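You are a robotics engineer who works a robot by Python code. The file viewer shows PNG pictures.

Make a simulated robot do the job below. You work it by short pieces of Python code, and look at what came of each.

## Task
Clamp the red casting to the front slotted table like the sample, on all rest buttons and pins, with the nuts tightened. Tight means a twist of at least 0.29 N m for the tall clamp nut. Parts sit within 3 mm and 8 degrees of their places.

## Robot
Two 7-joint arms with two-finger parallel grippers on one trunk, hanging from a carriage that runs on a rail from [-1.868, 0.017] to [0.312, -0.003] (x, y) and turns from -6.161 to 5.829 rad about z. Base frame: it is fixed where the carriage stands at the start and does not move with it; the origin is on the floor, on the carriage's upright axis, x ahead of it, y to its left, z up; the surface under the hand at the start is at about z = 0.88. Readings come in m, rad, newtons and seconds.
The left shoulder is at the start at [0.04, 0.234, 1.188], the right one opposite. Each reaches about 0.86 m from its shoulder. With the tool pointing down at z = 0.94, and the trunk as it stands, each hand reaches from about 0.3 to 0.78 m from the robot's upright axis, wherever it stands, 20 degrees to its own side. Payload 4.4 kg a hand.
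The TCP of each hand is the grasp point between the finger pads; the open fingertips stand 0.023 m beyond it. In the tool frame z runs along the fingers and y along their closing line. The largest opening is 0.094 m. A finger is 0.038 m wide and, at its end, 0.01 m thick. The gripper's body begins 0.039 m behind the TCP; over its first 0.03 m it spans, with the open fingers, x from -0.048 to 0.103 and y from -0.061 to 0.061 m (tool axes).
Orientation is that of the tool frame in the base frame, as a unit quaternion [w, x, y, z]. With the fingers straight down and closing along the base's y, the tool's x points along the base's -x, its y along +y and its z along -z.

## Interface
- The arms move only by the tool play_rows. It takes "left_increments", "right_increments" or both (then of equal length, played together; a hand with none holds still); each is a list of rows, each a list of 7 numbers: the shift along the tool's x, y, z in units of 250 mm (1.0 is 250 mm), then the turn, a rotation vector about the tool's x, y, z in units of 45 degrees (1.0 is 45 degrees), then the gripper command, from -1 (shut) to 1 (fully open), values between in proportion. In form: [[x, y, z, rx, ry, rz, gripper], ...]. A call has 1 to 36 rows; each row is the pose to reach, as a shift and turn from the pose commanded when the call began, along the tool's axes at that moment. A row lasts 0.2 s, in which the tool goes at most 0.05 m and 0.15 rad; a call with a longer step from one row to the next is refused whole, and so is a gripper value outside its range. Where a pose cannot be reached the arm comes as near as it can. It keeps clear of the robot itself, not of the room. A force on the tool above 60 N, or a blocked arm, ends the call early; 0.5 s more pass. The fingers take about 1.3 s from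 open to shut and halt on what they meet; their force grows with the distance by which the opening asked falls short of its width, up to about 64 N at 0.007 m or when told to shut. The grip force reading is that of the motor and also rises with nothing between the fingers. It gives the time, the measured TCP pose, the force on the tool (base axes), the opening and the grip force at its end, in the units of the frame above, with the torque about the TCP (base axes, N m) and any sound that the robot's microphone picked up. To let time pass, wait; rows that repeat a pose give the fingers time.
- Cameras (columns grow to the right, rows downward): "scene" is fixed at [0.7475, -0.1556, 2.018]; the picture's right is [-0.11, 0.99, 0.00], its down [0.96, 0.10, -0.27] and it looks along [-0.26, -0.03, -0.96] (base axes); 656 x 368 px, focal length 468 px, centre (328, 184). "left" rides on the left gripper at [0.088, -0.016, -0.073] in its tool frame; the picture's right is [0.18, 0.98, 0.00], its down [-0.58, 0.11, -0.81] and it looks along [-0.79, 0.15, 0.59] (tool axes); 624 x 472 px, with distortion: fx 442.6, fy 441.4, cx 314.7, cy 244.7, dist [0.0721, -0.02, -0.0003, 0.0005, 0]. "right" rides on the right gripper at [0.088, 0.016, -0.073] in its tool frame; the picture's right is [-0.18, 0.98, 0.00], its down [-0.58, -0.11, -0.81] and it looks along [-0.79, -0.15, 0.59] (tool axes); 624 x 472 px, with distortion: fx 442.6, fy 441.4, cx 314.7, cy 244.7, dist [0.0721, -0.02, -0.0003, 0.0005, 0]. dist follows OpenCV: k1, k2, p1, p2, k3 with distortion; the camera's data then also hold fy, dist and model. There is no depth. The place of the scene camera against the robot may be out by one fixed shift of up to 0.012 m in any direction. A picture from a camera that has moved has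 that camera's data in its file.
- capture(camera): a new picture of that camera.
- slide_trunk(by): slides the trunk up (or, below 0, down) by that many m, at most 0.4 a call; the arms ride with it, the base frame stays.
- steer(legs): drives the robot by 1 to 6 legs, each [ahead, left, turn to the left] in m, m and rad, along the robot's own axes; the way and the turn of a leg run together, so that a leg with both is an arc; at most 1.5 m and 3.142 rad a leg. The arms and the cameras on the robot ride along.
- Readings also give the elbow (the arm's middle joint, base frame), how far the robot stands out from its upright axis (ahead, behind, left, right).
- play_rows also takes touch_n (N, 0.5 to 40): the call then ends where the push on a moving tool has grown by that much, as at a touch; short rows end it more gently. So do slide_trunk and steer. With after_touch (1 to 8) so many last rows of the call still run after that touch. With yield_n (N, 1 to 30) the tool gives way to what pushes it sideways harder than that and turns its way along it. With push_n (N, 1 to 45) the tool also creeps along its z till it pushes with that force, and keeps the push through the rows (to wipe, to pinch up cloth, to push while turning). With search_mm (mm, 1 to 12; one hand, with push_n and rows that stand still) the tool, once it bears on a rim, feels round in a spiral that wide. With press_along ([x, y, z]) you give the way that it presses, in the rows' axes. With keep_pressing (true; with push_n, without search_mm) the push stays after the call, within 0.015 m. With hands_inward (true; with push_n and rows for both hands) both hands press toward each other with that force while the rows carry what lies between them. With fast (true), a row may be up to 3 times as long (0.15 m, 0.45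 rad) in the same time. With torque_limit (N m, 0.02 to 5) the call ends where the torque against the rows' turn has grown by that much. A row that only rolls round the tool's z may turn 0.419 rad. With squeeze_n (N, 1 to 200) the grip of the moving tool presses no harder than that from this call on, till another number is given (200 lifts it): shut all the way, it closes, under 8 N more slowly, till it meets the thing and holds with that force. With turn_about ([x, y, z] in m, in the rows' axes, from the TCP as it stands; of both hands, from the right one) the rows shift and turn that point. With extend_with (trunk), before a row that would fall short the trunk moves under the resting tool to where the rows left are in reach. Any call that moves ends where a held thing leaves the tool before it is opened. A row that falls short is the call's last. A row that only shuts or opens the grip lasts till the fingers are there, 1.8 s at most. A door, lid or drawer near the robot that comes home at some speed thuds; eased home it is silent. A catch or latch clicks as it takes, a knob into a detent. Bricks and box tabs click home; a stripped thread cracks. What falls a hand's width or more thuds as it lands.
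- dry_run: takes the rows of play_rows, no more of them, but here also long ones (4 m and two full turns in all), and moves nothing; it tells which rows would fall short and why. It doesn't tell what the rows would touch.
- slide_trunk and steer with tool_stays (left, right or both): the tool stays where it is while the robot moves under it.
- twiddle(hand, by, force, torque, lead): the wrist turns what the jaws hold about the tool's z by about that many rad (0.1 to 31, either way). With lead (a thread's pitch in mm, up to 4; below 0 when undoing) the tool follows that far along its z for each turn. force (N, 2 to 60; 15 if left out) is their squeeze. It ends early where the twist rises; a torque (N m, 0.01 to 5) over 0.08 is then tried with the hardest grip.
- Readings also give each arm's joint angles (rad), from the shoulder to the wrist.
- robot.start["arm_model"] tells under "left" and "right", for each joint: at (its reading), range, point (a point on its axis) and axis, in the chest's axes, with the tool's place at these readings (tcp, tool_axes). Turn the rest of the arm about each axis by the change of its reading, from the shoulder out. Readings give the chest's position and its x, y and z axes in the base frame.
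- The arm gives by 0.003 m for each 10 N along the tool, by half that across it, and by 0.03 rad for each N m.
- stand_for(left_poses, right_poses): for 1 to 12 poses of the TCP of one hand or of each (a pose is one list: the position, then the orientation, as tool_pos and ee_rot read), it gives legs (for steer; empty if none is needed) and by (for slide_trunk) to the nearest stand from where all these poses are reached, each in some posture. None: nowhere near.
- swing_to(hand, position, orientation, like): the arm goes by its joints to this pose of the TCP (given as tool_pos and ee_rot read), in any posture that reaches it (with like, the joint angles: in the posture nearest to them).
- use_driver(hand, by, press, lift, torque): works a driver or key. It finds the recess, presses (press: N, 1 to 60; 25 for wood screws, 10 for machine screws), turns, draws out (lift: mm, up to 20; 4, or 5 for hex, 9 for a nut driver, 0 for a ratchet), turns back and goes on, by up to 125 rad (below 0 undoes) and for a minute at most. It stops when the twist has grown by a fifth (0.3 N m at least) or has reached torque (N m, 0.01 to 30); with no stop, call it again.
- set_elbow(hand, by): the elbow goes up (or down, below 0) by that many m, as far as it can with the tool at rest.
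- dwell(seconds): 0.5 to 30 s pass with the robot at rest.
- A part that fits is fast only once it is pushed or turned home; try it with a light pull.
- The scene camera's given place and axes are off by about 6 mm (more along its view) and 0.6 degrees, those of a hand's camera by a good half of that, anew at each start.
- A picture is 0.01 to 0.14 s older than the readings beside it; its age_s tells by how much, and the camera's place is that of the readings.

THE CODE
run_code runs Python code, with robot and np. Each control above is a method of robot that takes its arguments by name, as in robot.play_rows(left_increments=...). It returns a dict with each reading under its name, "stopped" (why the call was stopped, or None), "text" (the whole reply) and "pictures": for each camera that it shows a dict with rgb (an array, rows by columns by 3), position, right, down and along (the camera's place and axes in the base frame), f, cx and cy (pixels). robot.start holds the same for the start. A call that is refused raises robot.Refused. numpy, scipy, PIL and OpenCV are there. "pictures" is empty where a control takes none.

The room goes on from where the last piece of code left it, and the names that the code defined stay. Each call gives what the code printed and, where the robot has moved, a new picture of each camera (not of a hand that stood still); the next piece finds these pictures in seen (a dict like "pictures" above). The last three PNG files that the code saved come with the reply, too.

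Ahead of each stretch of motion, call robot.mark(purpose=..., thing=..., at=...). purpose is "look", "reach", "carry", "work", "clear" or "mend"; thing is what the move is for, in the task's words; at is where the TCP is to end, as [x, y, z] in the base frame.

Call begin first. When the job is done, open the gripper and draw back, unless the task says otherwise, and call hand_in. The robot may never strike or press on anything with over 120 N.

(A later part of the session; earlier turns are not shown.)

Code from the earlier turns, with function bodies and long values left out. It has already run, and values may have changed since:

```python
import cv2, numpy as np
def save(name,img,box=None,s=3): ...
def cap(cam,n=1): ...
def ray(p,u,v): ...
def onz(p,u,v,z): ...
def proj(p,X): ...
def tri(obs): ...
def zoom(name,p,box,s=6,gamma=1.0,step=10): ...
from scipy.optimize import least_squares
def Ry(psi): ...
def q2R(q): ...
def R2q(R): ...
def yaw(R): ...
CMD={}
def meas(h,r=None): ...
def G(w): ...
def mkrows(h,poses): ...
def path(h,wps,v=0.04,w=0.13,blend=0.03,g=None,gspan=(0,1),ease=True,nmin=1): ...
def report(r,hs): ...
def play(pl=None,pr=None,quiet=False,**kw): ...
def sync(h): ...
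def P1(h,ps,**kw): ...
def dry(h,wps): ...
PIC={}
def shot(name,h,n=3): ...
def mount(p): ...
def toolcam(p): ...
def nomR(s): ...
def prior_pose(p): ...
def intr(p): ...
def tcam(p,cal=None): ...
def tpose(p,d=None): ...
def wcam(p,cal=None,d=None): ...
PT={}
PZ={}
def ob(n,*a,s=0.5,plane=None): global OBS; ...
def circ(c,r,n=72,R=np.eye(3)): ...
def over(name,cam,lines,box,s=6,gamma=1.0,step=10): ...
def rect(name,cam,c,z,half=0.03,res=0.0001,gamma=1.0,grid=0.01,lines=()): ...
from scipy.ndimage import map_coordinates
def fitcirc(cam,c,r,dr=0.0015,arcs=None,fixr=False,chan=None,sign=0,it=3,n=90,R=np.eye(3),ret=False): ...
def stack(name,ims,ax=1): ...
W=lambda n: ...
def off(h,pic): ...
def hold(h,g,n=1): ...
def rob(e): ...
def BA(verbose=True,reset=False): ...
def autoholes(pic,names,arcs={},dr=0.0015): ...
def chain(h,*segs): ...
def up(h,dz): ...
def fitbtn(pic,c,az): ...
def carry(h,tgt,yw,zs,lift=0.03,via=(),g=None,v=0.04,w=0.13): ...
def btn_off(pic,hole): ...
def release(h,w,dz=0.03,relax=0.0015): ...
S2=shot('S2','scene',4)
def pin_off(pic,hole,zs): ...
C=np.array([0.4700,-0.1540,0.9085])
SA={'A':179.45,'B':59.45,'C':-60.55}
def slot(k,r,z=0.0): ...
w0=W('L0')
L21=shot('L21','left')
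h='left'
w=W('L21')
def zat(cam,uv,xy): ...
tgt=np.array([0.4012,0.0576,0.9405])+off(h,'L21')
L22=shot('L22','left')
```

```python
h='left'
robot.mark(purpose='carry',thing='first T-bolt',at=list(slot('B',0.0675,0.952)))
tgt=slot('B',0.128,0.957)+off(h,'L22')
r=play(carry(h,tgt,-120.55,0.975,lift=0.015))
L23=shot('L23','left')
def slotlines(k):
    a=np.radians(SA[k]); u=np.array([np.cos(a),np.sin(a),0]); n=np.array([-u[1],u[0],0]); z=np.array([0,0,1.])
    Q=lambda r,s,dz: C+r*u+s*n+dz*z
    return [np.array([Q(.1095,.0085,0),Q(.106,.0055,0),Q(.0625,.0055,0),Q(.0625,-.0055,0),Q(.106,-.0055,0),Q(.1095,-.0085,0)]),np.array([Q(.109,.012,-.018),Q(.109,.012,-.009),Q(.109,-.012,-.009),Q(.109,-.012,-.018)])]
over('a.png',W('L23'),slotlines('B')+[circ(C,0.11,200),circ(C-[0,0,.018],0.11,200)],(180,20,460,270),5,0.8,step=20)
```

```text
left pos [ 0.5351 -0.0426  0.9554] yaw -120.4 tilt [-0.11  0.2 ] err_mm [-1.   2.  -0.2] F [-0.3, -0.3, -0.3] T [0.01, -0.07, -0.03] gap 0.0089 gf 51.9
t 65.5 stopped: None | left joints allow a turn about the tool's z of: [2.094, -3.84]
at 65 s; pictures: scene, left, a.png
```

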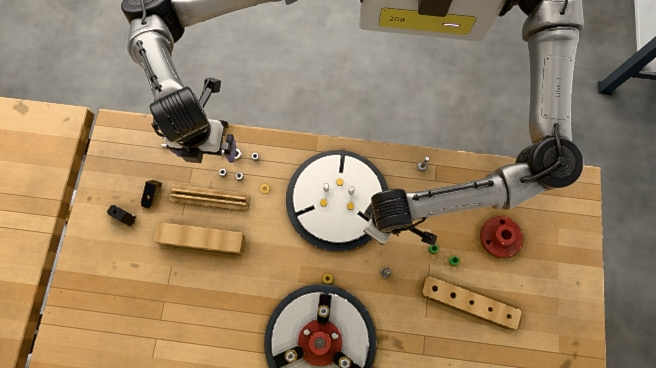

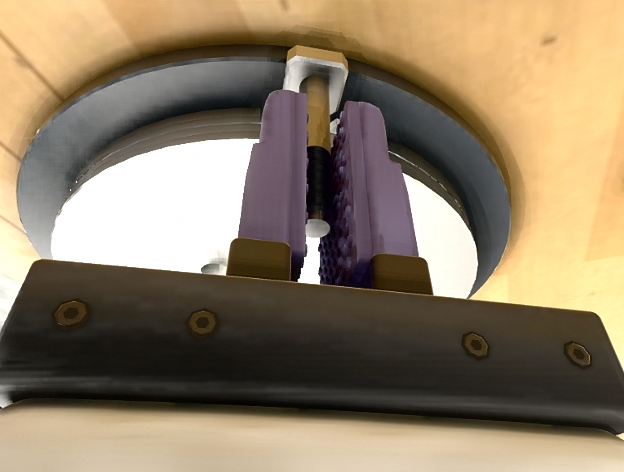

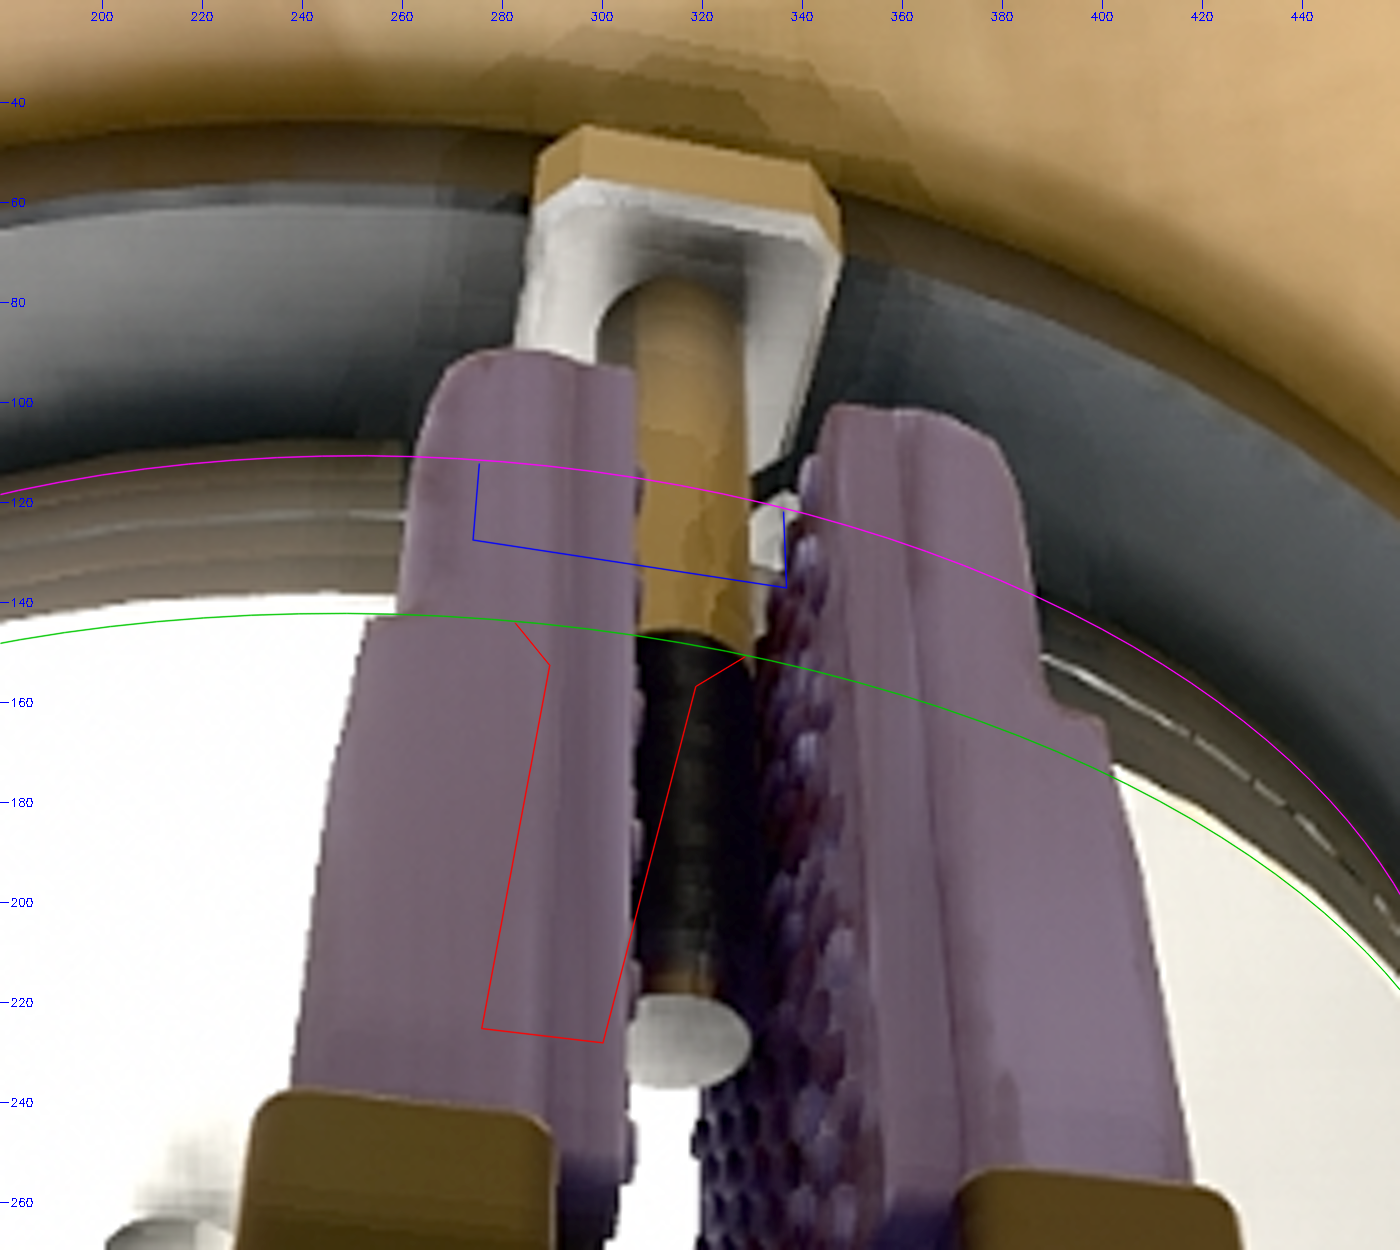

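```python
RP=0.1097
def edgepts(cam,c,r,arcs,dr=0.003,step=2.0,sign=-1,minc=6):
    a=np.concatenate([np.radians(np.arange(p,q,step)) for p,q in arcs]); U=np.c_[np.cos(a),np.sin(a),0*a]
    rs=np.linspace(r-dr,r+dr,61); uv=proj(cam,np.array(c)+(U[:,None,:]*rs[None,:,None]).reshape(-1,3))
    v=map_coordinates(cam['rgbf'][...,2],[uv[:,1],uv[:,0]],order=1,mode='nearest').reshape(len(a),61)
    from scipy.ndimage import gaussian_filter1d
    g=sign*gaussian_filter1d(v,2,axis=1,order=1); j=g.argmax(1); uv=uv.reshape(len(a),61,2)[np.arange(len(a)),j]
    ok=(j>1)&(j<59)&(uv[:,0]>2)&(uv[:,0]<621)&(uv[:,1]>2)&(uv[:,1]<300)&(g.max(1)>minc*0.3)
    return uv[ok]
def locate(pic,rim=None,pts=(),verbose=True):
    p=PIC[pic]; p['d']=np.zeros(6)
    E=edgepts(wcam(p),C,RP,rim) if rim else []
    def f(d):
        w=wcam(p,None,d); res=list(d/np.array([.0008]*3+[.0012]*3))
        res+=list(rob(np.array([(np.linalg.norm((onz(w,u,v,C[2])-C)[:2])-RP)/0.0004 for u,v in E])))
        for X,u,v,s in pts: res+=list(rob((proj(w,PT[X] if isinstance(X,str) else X)-(u,v))/s))
        return np.array(res)
    s=least_squares(f,np.zeros(6),x_scale=0.001); p['d']=s.x
    if verbose: print(pic,'d',np.round(s.x*1000,1),'n',len(E),'rim rms mm %.2f'%(np.sqrt(np.mean(s.fun[6:6+len(E)]**2))*0.4 if len(E) else 0),'pts',np.round(s.fun[6+len(E):],1),'tcp',tpose(p)[0])
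    return E
for a in range(-180,180,15): print(a,np.round(proj(W('L23'),C+RP*np.array([np.cos(np.radians(a)),np.sin(np.radians(a)),0]))),end='; ')
E=locate('L23',[(-20,25),(80,150)],[('sp3',549.5,39.5,1.0)])
over('a.png',W('L23'),slotlines('B')+[circ(C,RP,200),circ(C-[0,0,.018],RP,200)],(0,20,624,300),2.5,0.8,step=20)
# head in tool frame
T=tcam(L23)
def sq(c,a,hw=0.01,ch=0.002):
    q=np.array([[hw,-hw+ch],[hw,hw-ch],[hw-ch,hw],[-hw+ch,hw],[-hw,hw-ch],[-hw,-hw+ch],[-hw+ch,-hw],[hw-ch,-hw],[hw,-hw+ch]]); a=np.radians(a)
    return np.array(c)+np.c_[q@np.array([[np.cos(a),np.sin(a)],[-np.sin(a),np.cos(a)]]),np.zeros(9)]
e1,e2=onz(T,296.5,44.7,0.0603),onz(T,341,52.5,0.0603); print(e1,e2,np.degrees(np.arctan2(*(e2-e1)[:2])))
e1,e2=onz(T,296,55,0.0543),onz(T,342,62.5,0.0543); print(e1,e2,np.degrees(np.arctan2(*(e2-e1)[:2])))
print(onz(T,314.7,227.7,-0.0067),tpose(L22)[0])
```

```text
-180 [110. 326.]; -165 [145. 342.]; -150 [181. 355.]; -135 [219. 363.]; -120 [258. 367.]; -105 [296. 368.]; -90 [333. 365.]; -75 [369. 358.]; -60 [403. 347.]; -45 [433. 332.]; -30 [457. 312.]; -15 [474. 287.]; 0 [477. 258.]; 15 [464. 225.]; 30 [431. 192.]; 45 [375. 164.]; 60 [303. 147.]; 75 [224. 144.]; 90 [150. 156.]; 105 [ 94. 180.]; 120 [ 62. 212.]; 135 [ 52. 246.]; 150 [ 60. 277.]; 165 [ 81. 304.]; L23 d [-0.1 -1.1  1.2 -0.1  0.2  0.2] n 54 rim rms mm 0.23 pts [-1.5  0.8] tcp [ 0.5349 -0.0437  0.9563]
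[ 0.0103 -0.0075  0.0603] [0.0103 0.0073 0.0603] 0.15128965816459983
[ 0.0104 -0.0075  0.0543] [0.0105 0.0074 0.0543] 0.6525368323026853
[ 0.0007  0.0003 -0.0067] [0.4016 0.0569 0.9412]
at 65 s; pictures: a.png
```

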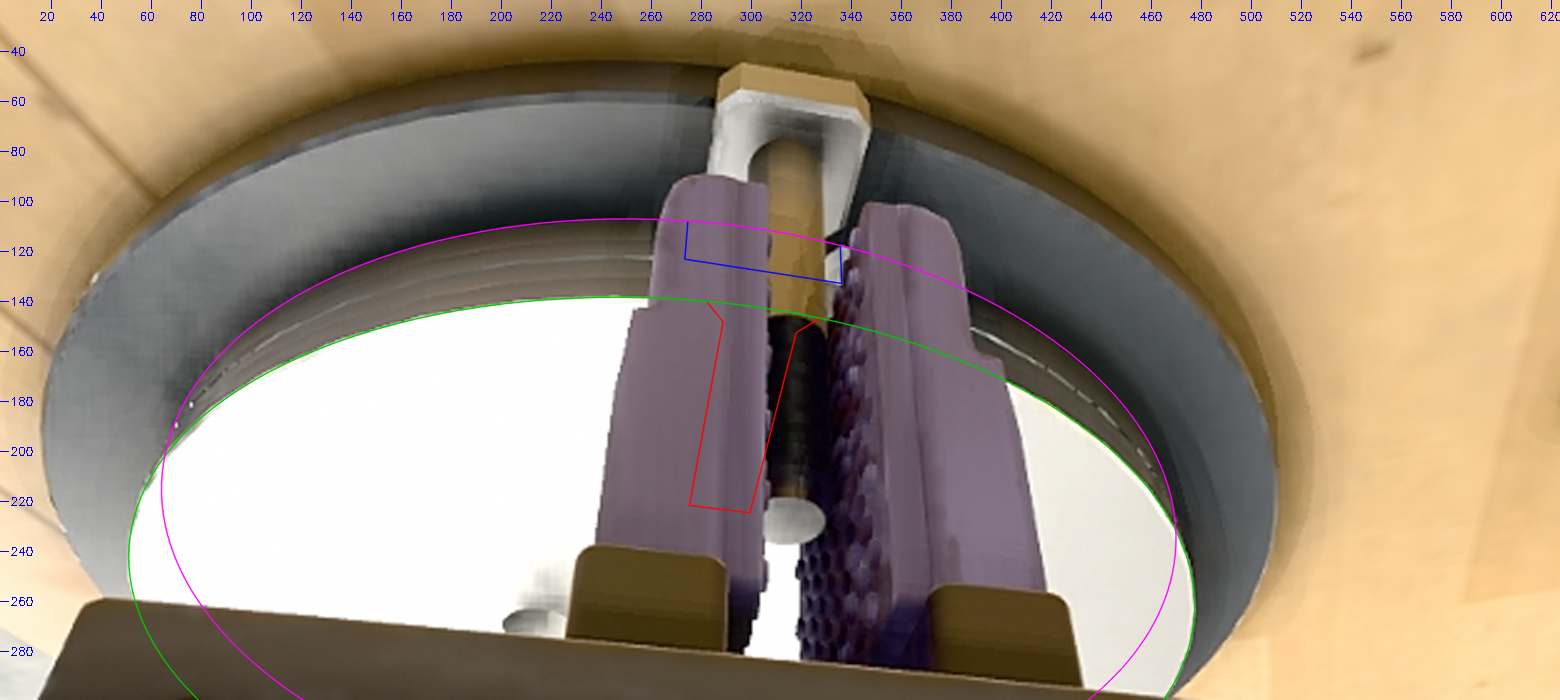

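```python
h='left'; o=off(h,'L23'); print(o)
ps=path(h,[(slot('B',0.1235,0.9518)+o,-120.55),(slot('B',0.119,0.9518)+o,None),(slot('B',0.0645,0.9518)+o,None)],v=0.005,ease=False,blend=0)
r=play(ps,touch_n=6)
p,_=meas(h); print('r',np.linalg.norm((p-C)[:2]))
L24=shot('L24','left')
```

```text
[ 0.0012 -0.0009 -0.0007]
left pos [ 0.5041 -0.0966  0.9501] yaw -120.3 tilt [0.08 0.31] err_mm [ 0.1  2.8 -1. ] F [1.7, 1.6, -2.8] T [0.07, -0.08, -0.02] gap 0.0089 gf 51.6
t 68.6 stopped: None | left joints allow a turn about the tool's z of: [2.269, -3.84]
r 0.06676503575974478
at 69 s; pictures: scene, left
```

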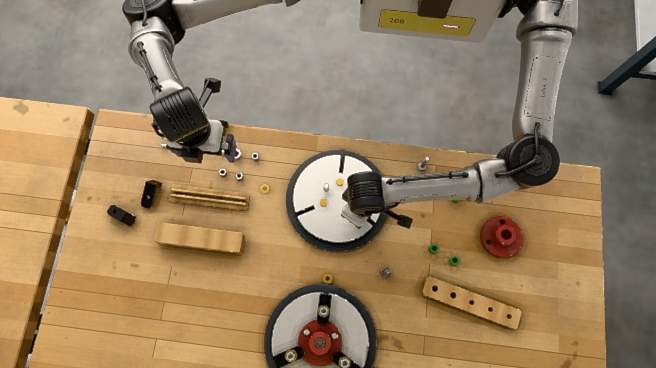

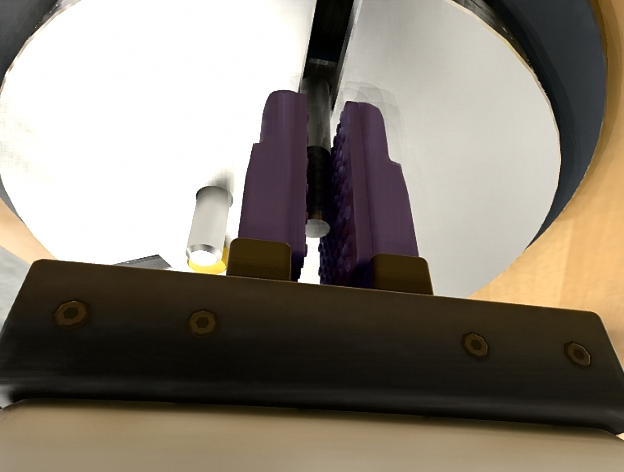

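```python
h='left'
locate('L24',[(-20,40),(80,160)])
t,R=tpose(L24); print('r',np.linalg.norm((t-C)[:2]), 'tilt',R[:2,2])
stack('a.png',[over(None,W('L24'),slotlines('B')[:1],(270,0,380,260),4,0.5,step=20),zoom(None,L23,(270,0,380,260),4,0.5,step=20)])
```

```text
L24 d [-0.2  0.2  1.  -0.1 -0.4 -0. ] n 47 rim rms mm 0.15 pts [] tcp [ 0.5039 -0.0968  0.9514]
r 0.06644667976286531 tilt [0.0017 0.0071]
at 69 s; pictures: a.png
```

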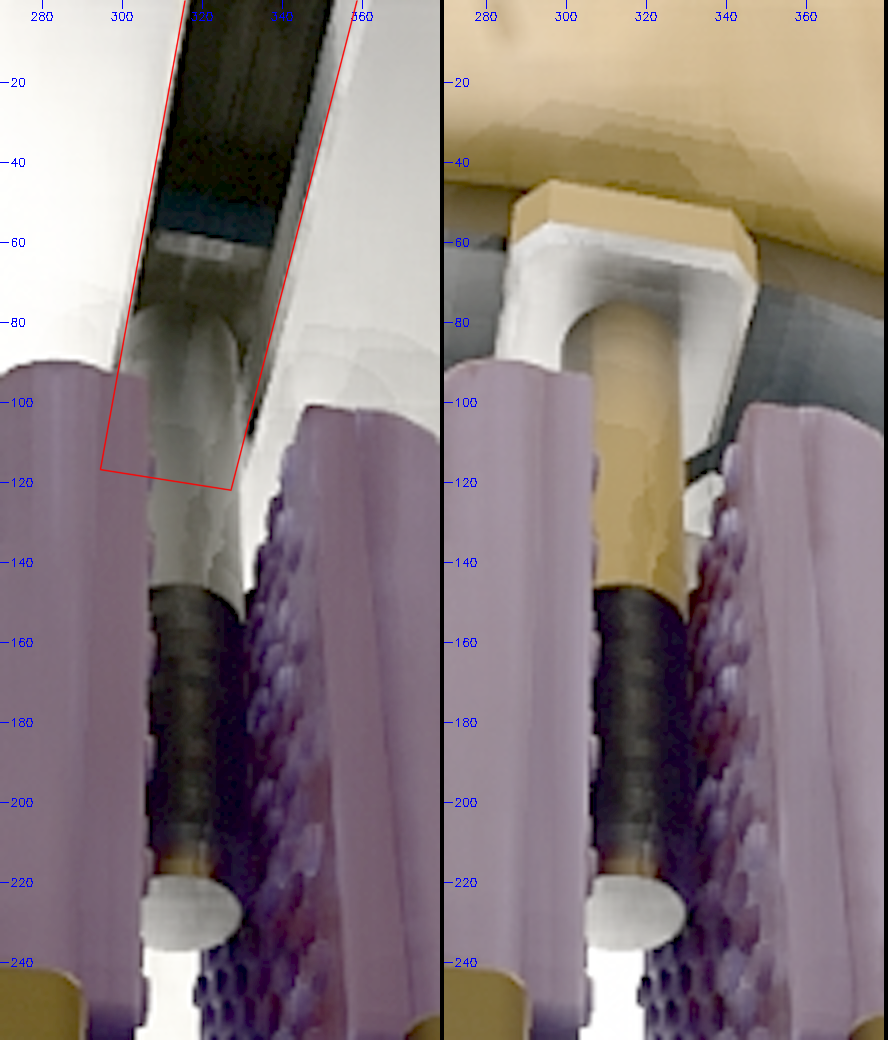

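```python
h='left'
robot.mark(purpose='clear',thing='first T-bolt',at=list(slot('B',0.0675,0.99)))
u=slot('B',1)-slot('B',0)
P1(h,chain(h,lambda:[(CMD[h]['p']+0.0012*u-[0,0,0.0006],CMD[h]['R'],G(0.024))],lambda:path(h,[(up(h,0.04),None)],v=0.022,ease=False)),quiet=True)
robot.mark(purpose='reach',thing='second T-bolt',at=[0.3587,0.0506,0.941])
r=play(path(h,[((0.49,-0.08,1.0),-117),((0.365,0.045,1.0),-88),((0.3587,0.0535,0.982),-86.4)],g=G(0.028),blend=0.04))
L25=shot('L25','left')
rect('b.png',W('L25'),(0.3587,0.0506),0.8875,0.02,0.00006,lines=[sq([0.3587,0.0506,0.8875],3.6)])
print(onz(W('L25'),313,135,0.9478))
```

```text
left pos [0.3574 0.054  0.983 ] yaw -86.1 tilt [-0.09  0.24] err_mm [-1.3  0.5  1. ] F [0.1, -0.7, -0.5] T [0.0, -0.01, -0.01] gap 0.0277 gf 0.1
t 71.7 stopped: None | left joints allow a turn about the tool's z of: [3.142, -2.793]
[0.3581 0.0503 0.9478]
at 72 s; pictures: scene, left, b.png
```

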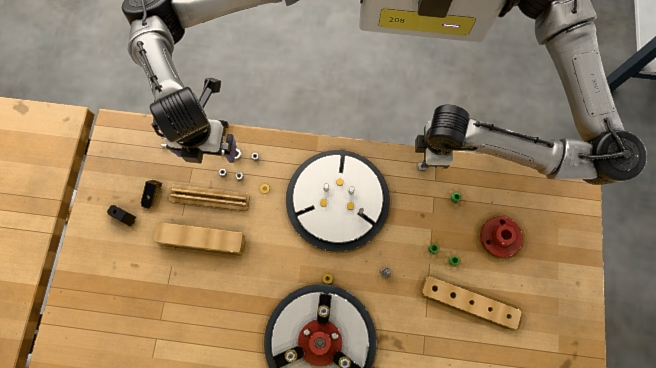

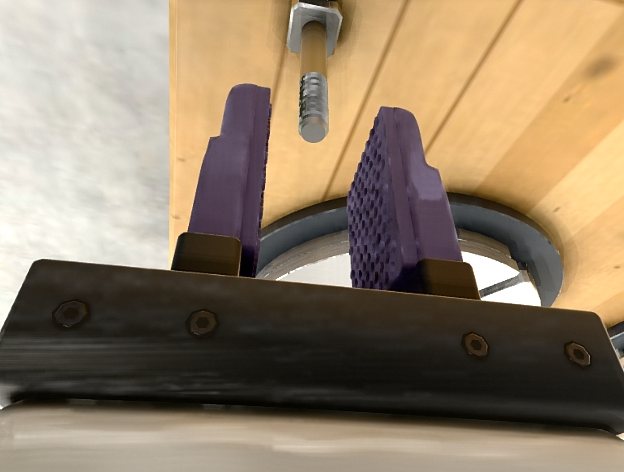

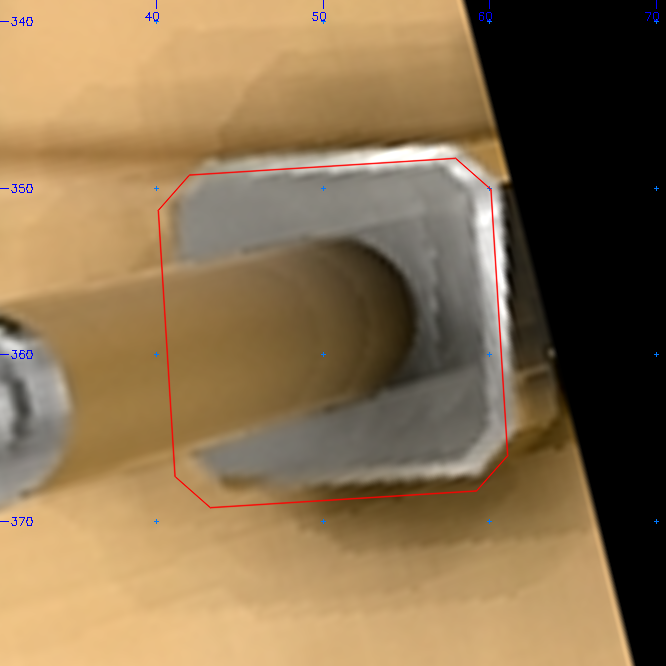

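```python
h='left'
tgt=np.array([0.3579,0.0510,0.9405])+off(h,'L25')
r=play(chain(h,lambda:path(h,[(tgt+[0,0,0.025],-86.5),(tgt,-86.5)],v=0.018,g=G(0.020),blend=0.01),lambda:hold(h,-1)),squeeze_n=55)
L26=shot('L26','left')
assert 0.007<r['left_finger_gap']<0.0105
robot.mark(purpose='carry',thing='second T-bolt',at=list(slot('A',0.0675,0.952)))
tgt=slot('A',0.128,0.957)+off(h,'L25')
r=play(carry(h,tgt,-90.55,0.975,lift=0.015))
L27=shot('L27','left')
for a in range(-180,180,15): print(a,np.round(proj(W('L27'),C+RP*np.array([np.cos(np.radians(a)),np.sin(np.radians(a)),0]))),end='; ')
over('a.png',W('L27'),slotlines('A')+[circ(C,RP,200),circ(C-[0,0,.018],RP,200)],(200,0,624,290),3.5,0.8,step=20)
```

```text
left pos [0.3583 0.0518 0.9421] yaw -86.2 tilt [-0.09  0.24] err_mm [-0.9  0.9  1.8] F [-0.2, -0.5, -0.1] T [0.0, 0.01, 0.01] gap 0.009 gf 50.4
t 74.1 stopped: None | left joints allow a turn about the tool's z of: [3.316, -2.967]
left pos [ 0.3436 -0.1525  0.9561] yaw -90.3 tilt [0. 0.] err_mm [ 0.3  0.4 -0.7] F [0.2, -0.1, -1.2] T [-0.01, -0.03, 0.0] gap 0.0089 gf 50.4
t 76.1 stopped: None | left joints allow a turn about the tool's z of: [3.142, -2.793]
-180 [360. 111.]; -165 [350. 172.]; -150 [360. 218.]; -135 [382. 251.]; -120 [414. 274.]; -105 [453. 289.]; -90 [498. 297.]; -75 [549. 299.]; -60 [606. 294.]; -45 [671. 281.]; -30 [743. 261.]; -15 [824. 230.]; 0 [912. 187.]; 15 [1001.  129.]; 30 [1078.   57.]; 45 [1120.  -23.]; 60 [1111.  -97.]; 75 [1067. -164.]; 90 [1028. -242.]; 105 [ 955. -307.]; 120 [ 799. -287.]; 135 [ 617. -188.]; 150 [480. -71.]; 165 [398.  31.];
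at 76 s; pictures: scene, left, a.png
```

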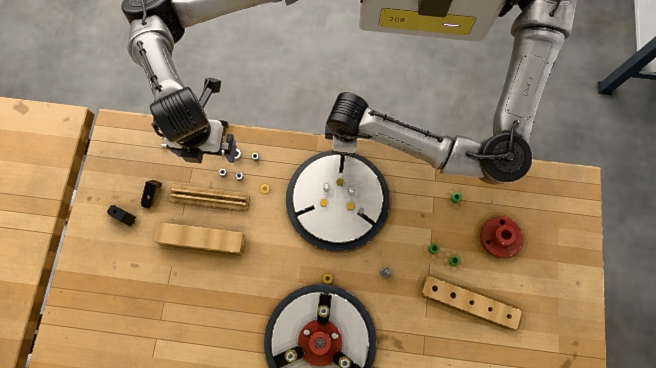

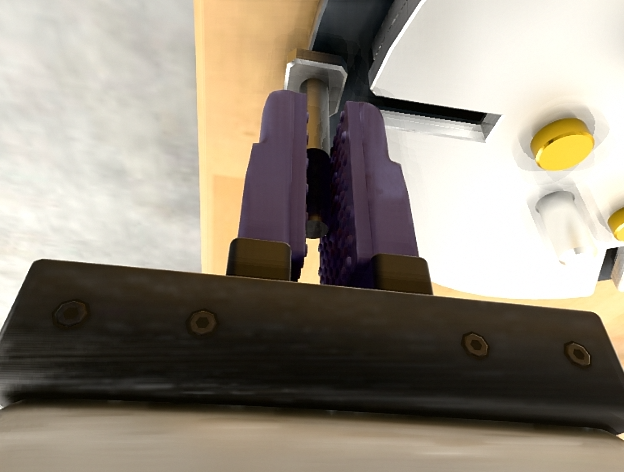

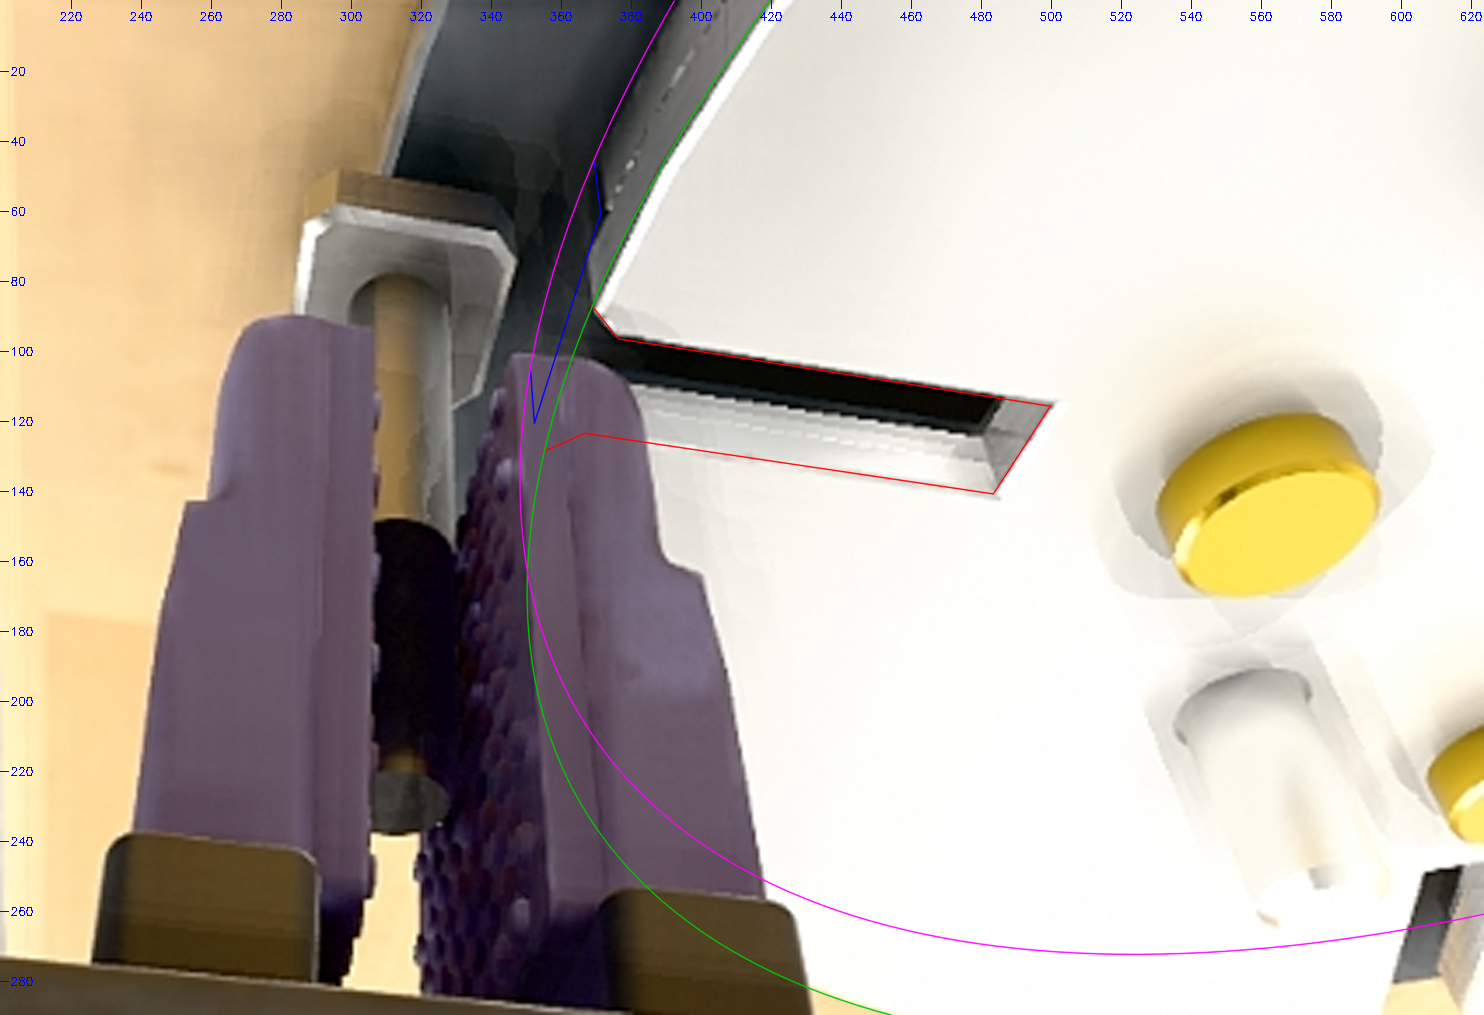

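```python
h='left'
locate('L27',[(-108,-68),(161,174)],[('sA2',501.5,114,1.0),('sA1',485,141.7,1.0)])
T=tcam(L27); zb=tpose(L26)[0][2]-PZ['table']; print(zb)
zb=0.0606
e1,e2=onz(T,295.5,48,zb),onz(T,340,56,zb); print(e1,e2,np.degrees(np.arctan2(*(e2-e1)[:2])))
hb=(e1+e2)/2-[0.01,0,0]; t,R=tpose(L27); o=off(h,'L27')-R@np.r_[hb[:2],0]; print(hb,o)
ps=path(h,[(slot('A',0.1235,0.9515)+o,-90.55),(slot('A',0.119,0.9515)+o,None),(slot('A',0.0655,0.9515)+o,None)],v=0.005,ease=False,blend=0)
r=play(ps,touch_n=6)
L28=shot('L28','left')
over('a.png',W('L28'),slotlines('A')[:1]+[circ(C,RP,200)],(0,0,624,290),2.5,0.8,step=20)
print('r',np.linalg.norm((tpose(L28)[0]-C)[:2]))
```

```text
L27 d [-0.4  0.1  0.3  0.2  0.3 -0. ] n 27 rim rms mm 0.23 pts [ 1.3  0.1 -0.   0.7] tcp [ 0.3435 -0.152   0.9568]
0.06135987048632041
[ 0.009  -0.0076  0.0606] [0.0089 0.0073 0.0606] -0.17520510762965244
[-0.0011 -0.0002  0.0606] [-0.0001  0.0001 -0.    ]
left pos [ 0.4041 -0.1517  0.9527] yaw -90.3 tilt [-0.32 -0.16] err_mm [-0.3  1.5  1.2] F [-2.2, 0.1, 0.8] T [-0.02, 0.17, 0.01] gap 0.0089 gf 50.5
t 79.1 stopped: None | left joints allow a turn about the tool's z of: [2.967, -2.967]
r 0.06676754002547076
at 79 s; pictures: scene, left, a.png
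```

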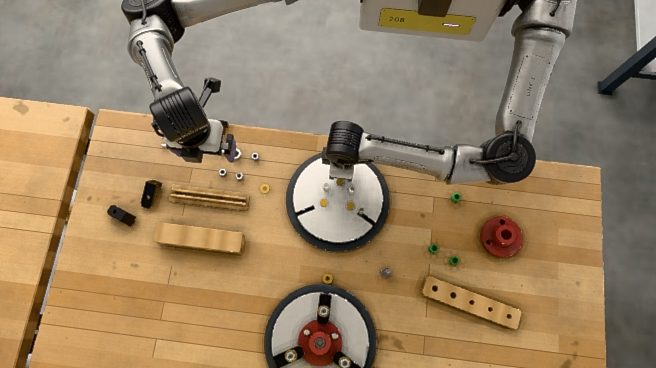

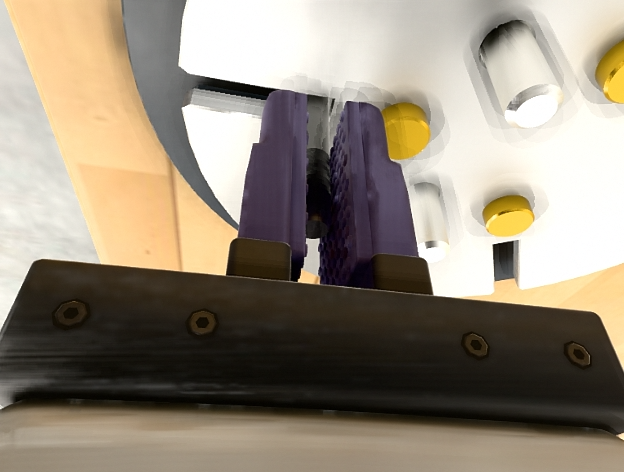

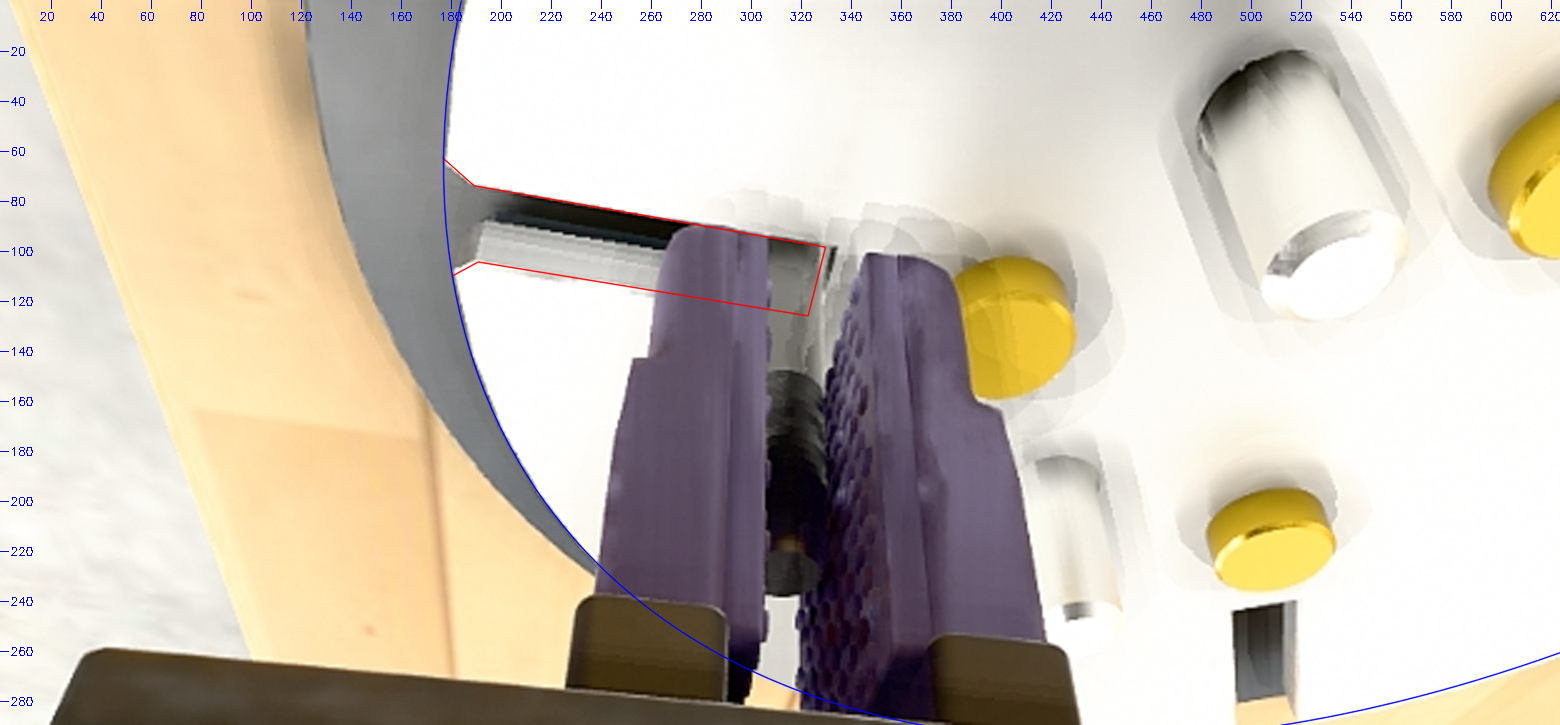

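```python
w=W('L14')
print(tri([(w,572.3,82.3),(W('L0'),431.5,83.5),(W('S1'),454.5,260)]))
print(tri([(w,424,119.5),(W('L0'),387.8,53),(W('S1'),433.8,248.3)]))
SP={}
SP[3]=tri([(w,572.3,82.3),(W('L0'),431.5,83.5)])[0]
c,rr,e=fitcirc(w,SP[3],0.0105,arcs=[(-100,100)],chan=[1,-1,0],sign=1); print(c,rr,e)
print(fitcirc(w,SP[3],0.007,chan=[0,1,0],sign=1))
SP[3]=c
over('a.png',w,[circ(c,rr),circ(np.r_[c[:2],PZ['table']],rr)],(510,15,620,120),8)
print(onz(W('S1'),456.3,196.3,c[2]),onz(W('S1'),433.8,248.3,c[2]),onz(W('S1'),454.5,260,c[2]))
```

```text
(array([0.5898, 0.1411, 0.8997]), [array([-0.7, -0. ]), array([-0. ,  0.1]), array([0.1, 0. ])])
(array([0.5676, 0.0904, 0.8992]), [array([-0.4,  0.2]), array([ 0.1, -0.1]), array([0. , 0.1])])
[0.5907 0.141  0.8997] 0.01000881282780108 1.8826370484235737e-05
(array([0.5907, 0.141 , 0.8997]), np.float64(0.007000185995322864), np.float64(3.3330071588837974e-05))
[0.4324 0.1385 0.8997] [0.5676 0.0902 0.8997] [0.5898 0.1409 0.8997]
at 79 s; pictures: a.png
```

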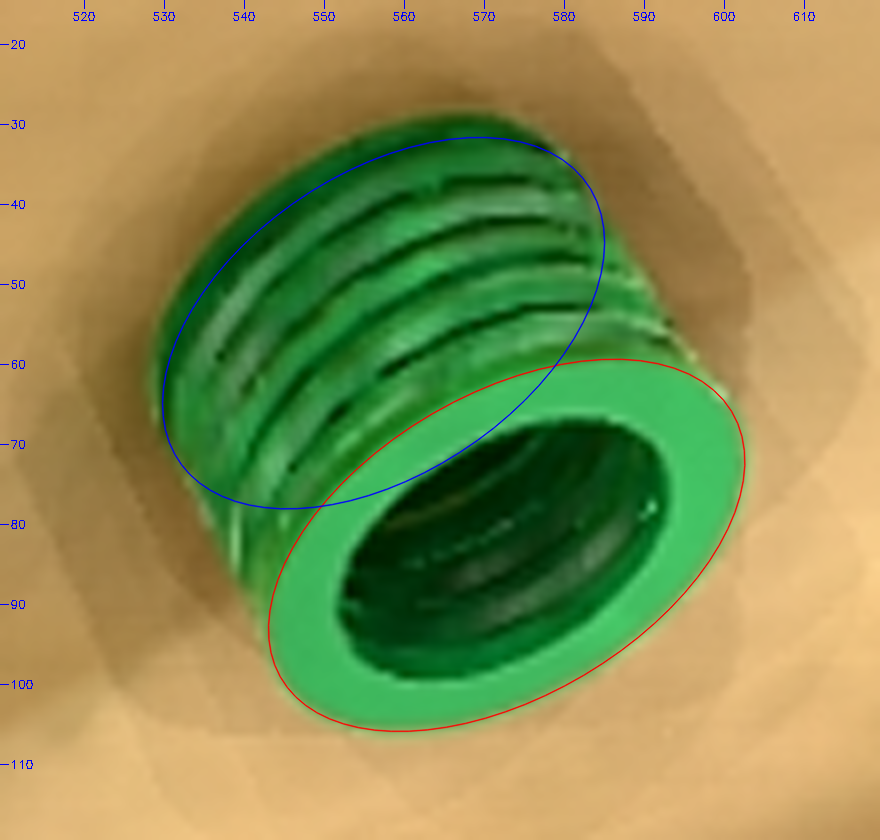

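```python
h='left'
robot.mark(purpose='clear',thing='second T-bolt',at=list(slot('A',0.0675,0.99)))
u=slot('A',1)-slot('A',0)
P1(h,chain(h,lambda:[(CMD[h]['p']+0.0008*u-[0,0,0.0003],CMD[h]['R'],G(0.024))],lambda:path(h,[(up(h,0.04),None)],v=0.022,ease=False)),quiet=True)
robot.mark(purpose='reach',thing='first spring',at=[0.5675,0.0904,0.913])
o=np.array([0.0005,0,-0.0007])
tgt=np.array([0.5675,0.0904,0.913])+o
r=play(chain(h,lambda:path(h,[((0.415,-0.13,1.003),-88),(np.r_[tgt[:2]-[0.005,0.01],1.0],-70),(tgt+[0,0,0.035],-70)],g=G(0.036),blend=0.04),lambda:path(h,[(tgt,None)],v=0.015),lambda:hold(h,-1)),squeeze_n=25)
L29=shot('L29','left')
T=tcam(L29)
for z in(0.011,0.012,0.013): print(fitcirc(T,[0,0,z],0.007,chan=[0,1,0],sign=1,arcs=[(-80,80),(130,230)]))
zoom('a.png',L29,(250,70,390,230),6)
```

```text
left pos [0.567  0.0908 0.9127] yaw -70.0 tilt [0. 0.] err_mm [-1.   0.4  0.4] F [-0.5, -0.7, 0.4] T [-0.01, 0.01, -0.03] gap 0.0187 gf 17.6
t 85.1 stopped: None | left joints allow a turn about the tool's z of: [2.793, -3.316]
(array([-0.0005, -0.0004,  0.011 ]), np.float64(0.006855104700967666), np.float64(3.63288887214961e-05))
(array([-0.0015, -0.0002,  0.012 ]), np.float64(0.006932392891164897), np.float64(3.668534357431901e-05))
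(array([ 0.0008, -0.0001,  0.013 ]), np.float64(0.006877564137473709), np.float64(0.00021089859819209585))
at 85 s; pictures: scene, left, a.png
```

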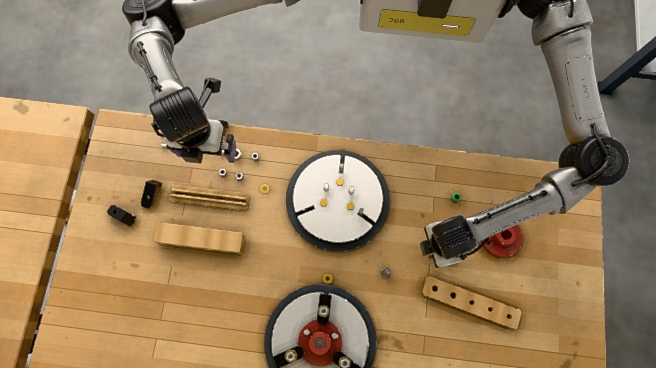

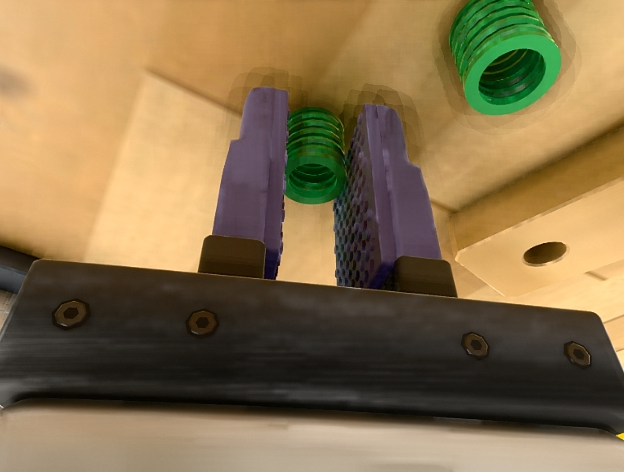

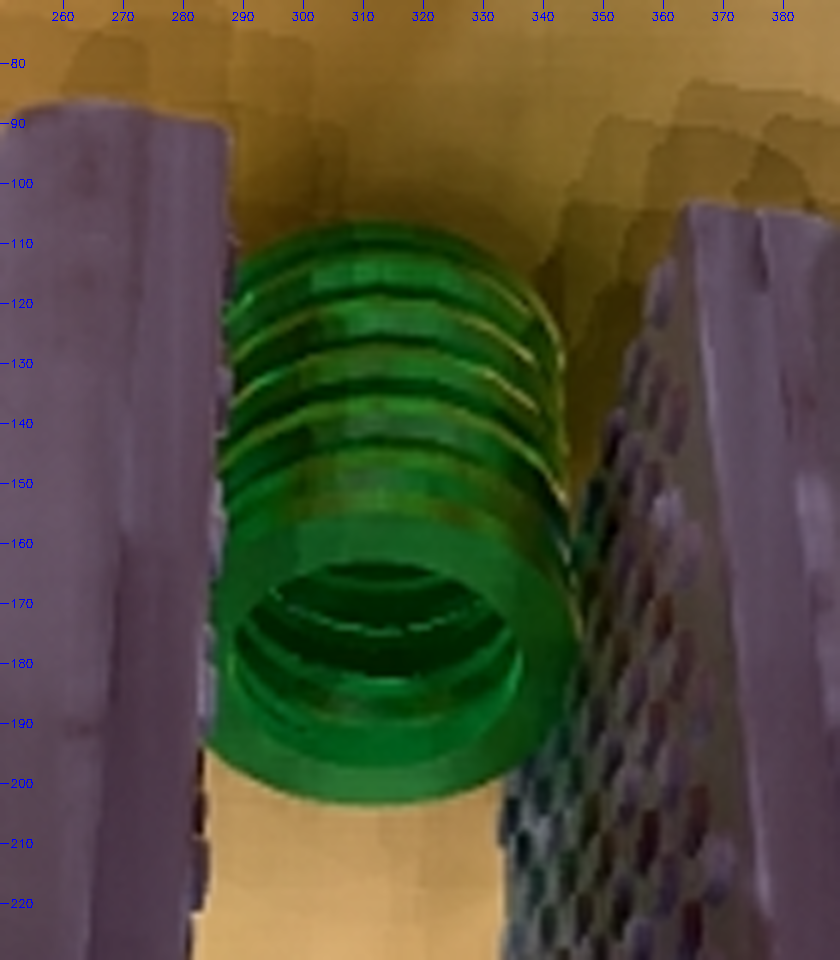

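```python
h='left'
robot.mark(purpose='carry',thing='first spring',at=list(slot('A',0.0672,0.941)))
R=Ry(-70); sp_t=np.array([-0.001,-0.0003,0])
tgt=slot('A',0.0672,1.0)-R@sp_t+np.array([0.0003,-0.0003,-0.0005])
r=play(carry(h,tgt,-70,1.008,lift=0.02))
L30=shot('L30','left')
for a in range(-180,180,15): print(a,np.round(proj(W('L30'),C+RP*np.array([np.cos(np.radians(a)),np.sin(np.radians(a)),0]))),end='; ')
over('a.png',W('L30'),slotlines('A')[:1]+[circ(C,RP,200),circ(slot('A',0.0672,0.9575),0.0042)],(0,0,624,290),2.5,0.8,step=20)
over('b.png',W('L30'),[circ(slot('A',0.0672,0.9575),0.0042)],(270,0,370,150),7,0.8,step=10)
```

```text
left pos [ 0.402  -0.1521  0.9995] yaw -70.0 tilt [-0.12  0.23] err_mm [-1.   0.5  0. ] F [0.8, 0.2, 0.0] T [0.02, -0.03, 0.01] gap 0.0187 gf 20.3
t 87.9 stopped: None | left joints allow a turn about the tool's z of: [3.316, -2.618]
-180 [205. -27.]; -165 [190.  47.]; -150 [196. 108.]; -135 [216. 156.]; -120 [244. 193.]; -105 [278. 219.]; -90 [316. 237.]; -75 [356. 248.]; -60 [399. 251.]; -45 [444. 248.]; -30 [492. 238.]; -15 [541. 220.]; 0 [592. 194.]; 15 [644. 157.]; 30 [693. 108.]; 45 [736.  46.]; 60 [765. -29.]; 75 [ 769. -112.]; 90 [ 736. -192.]; 105 [ 663. -253.]; 120 [ 554. -276.]; 135 [ 433. -253.]; 150 [ 325. -191.]; 165 [ 248. -109.];
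at 88 s; pictures: scene, left, a.png, b.png
```

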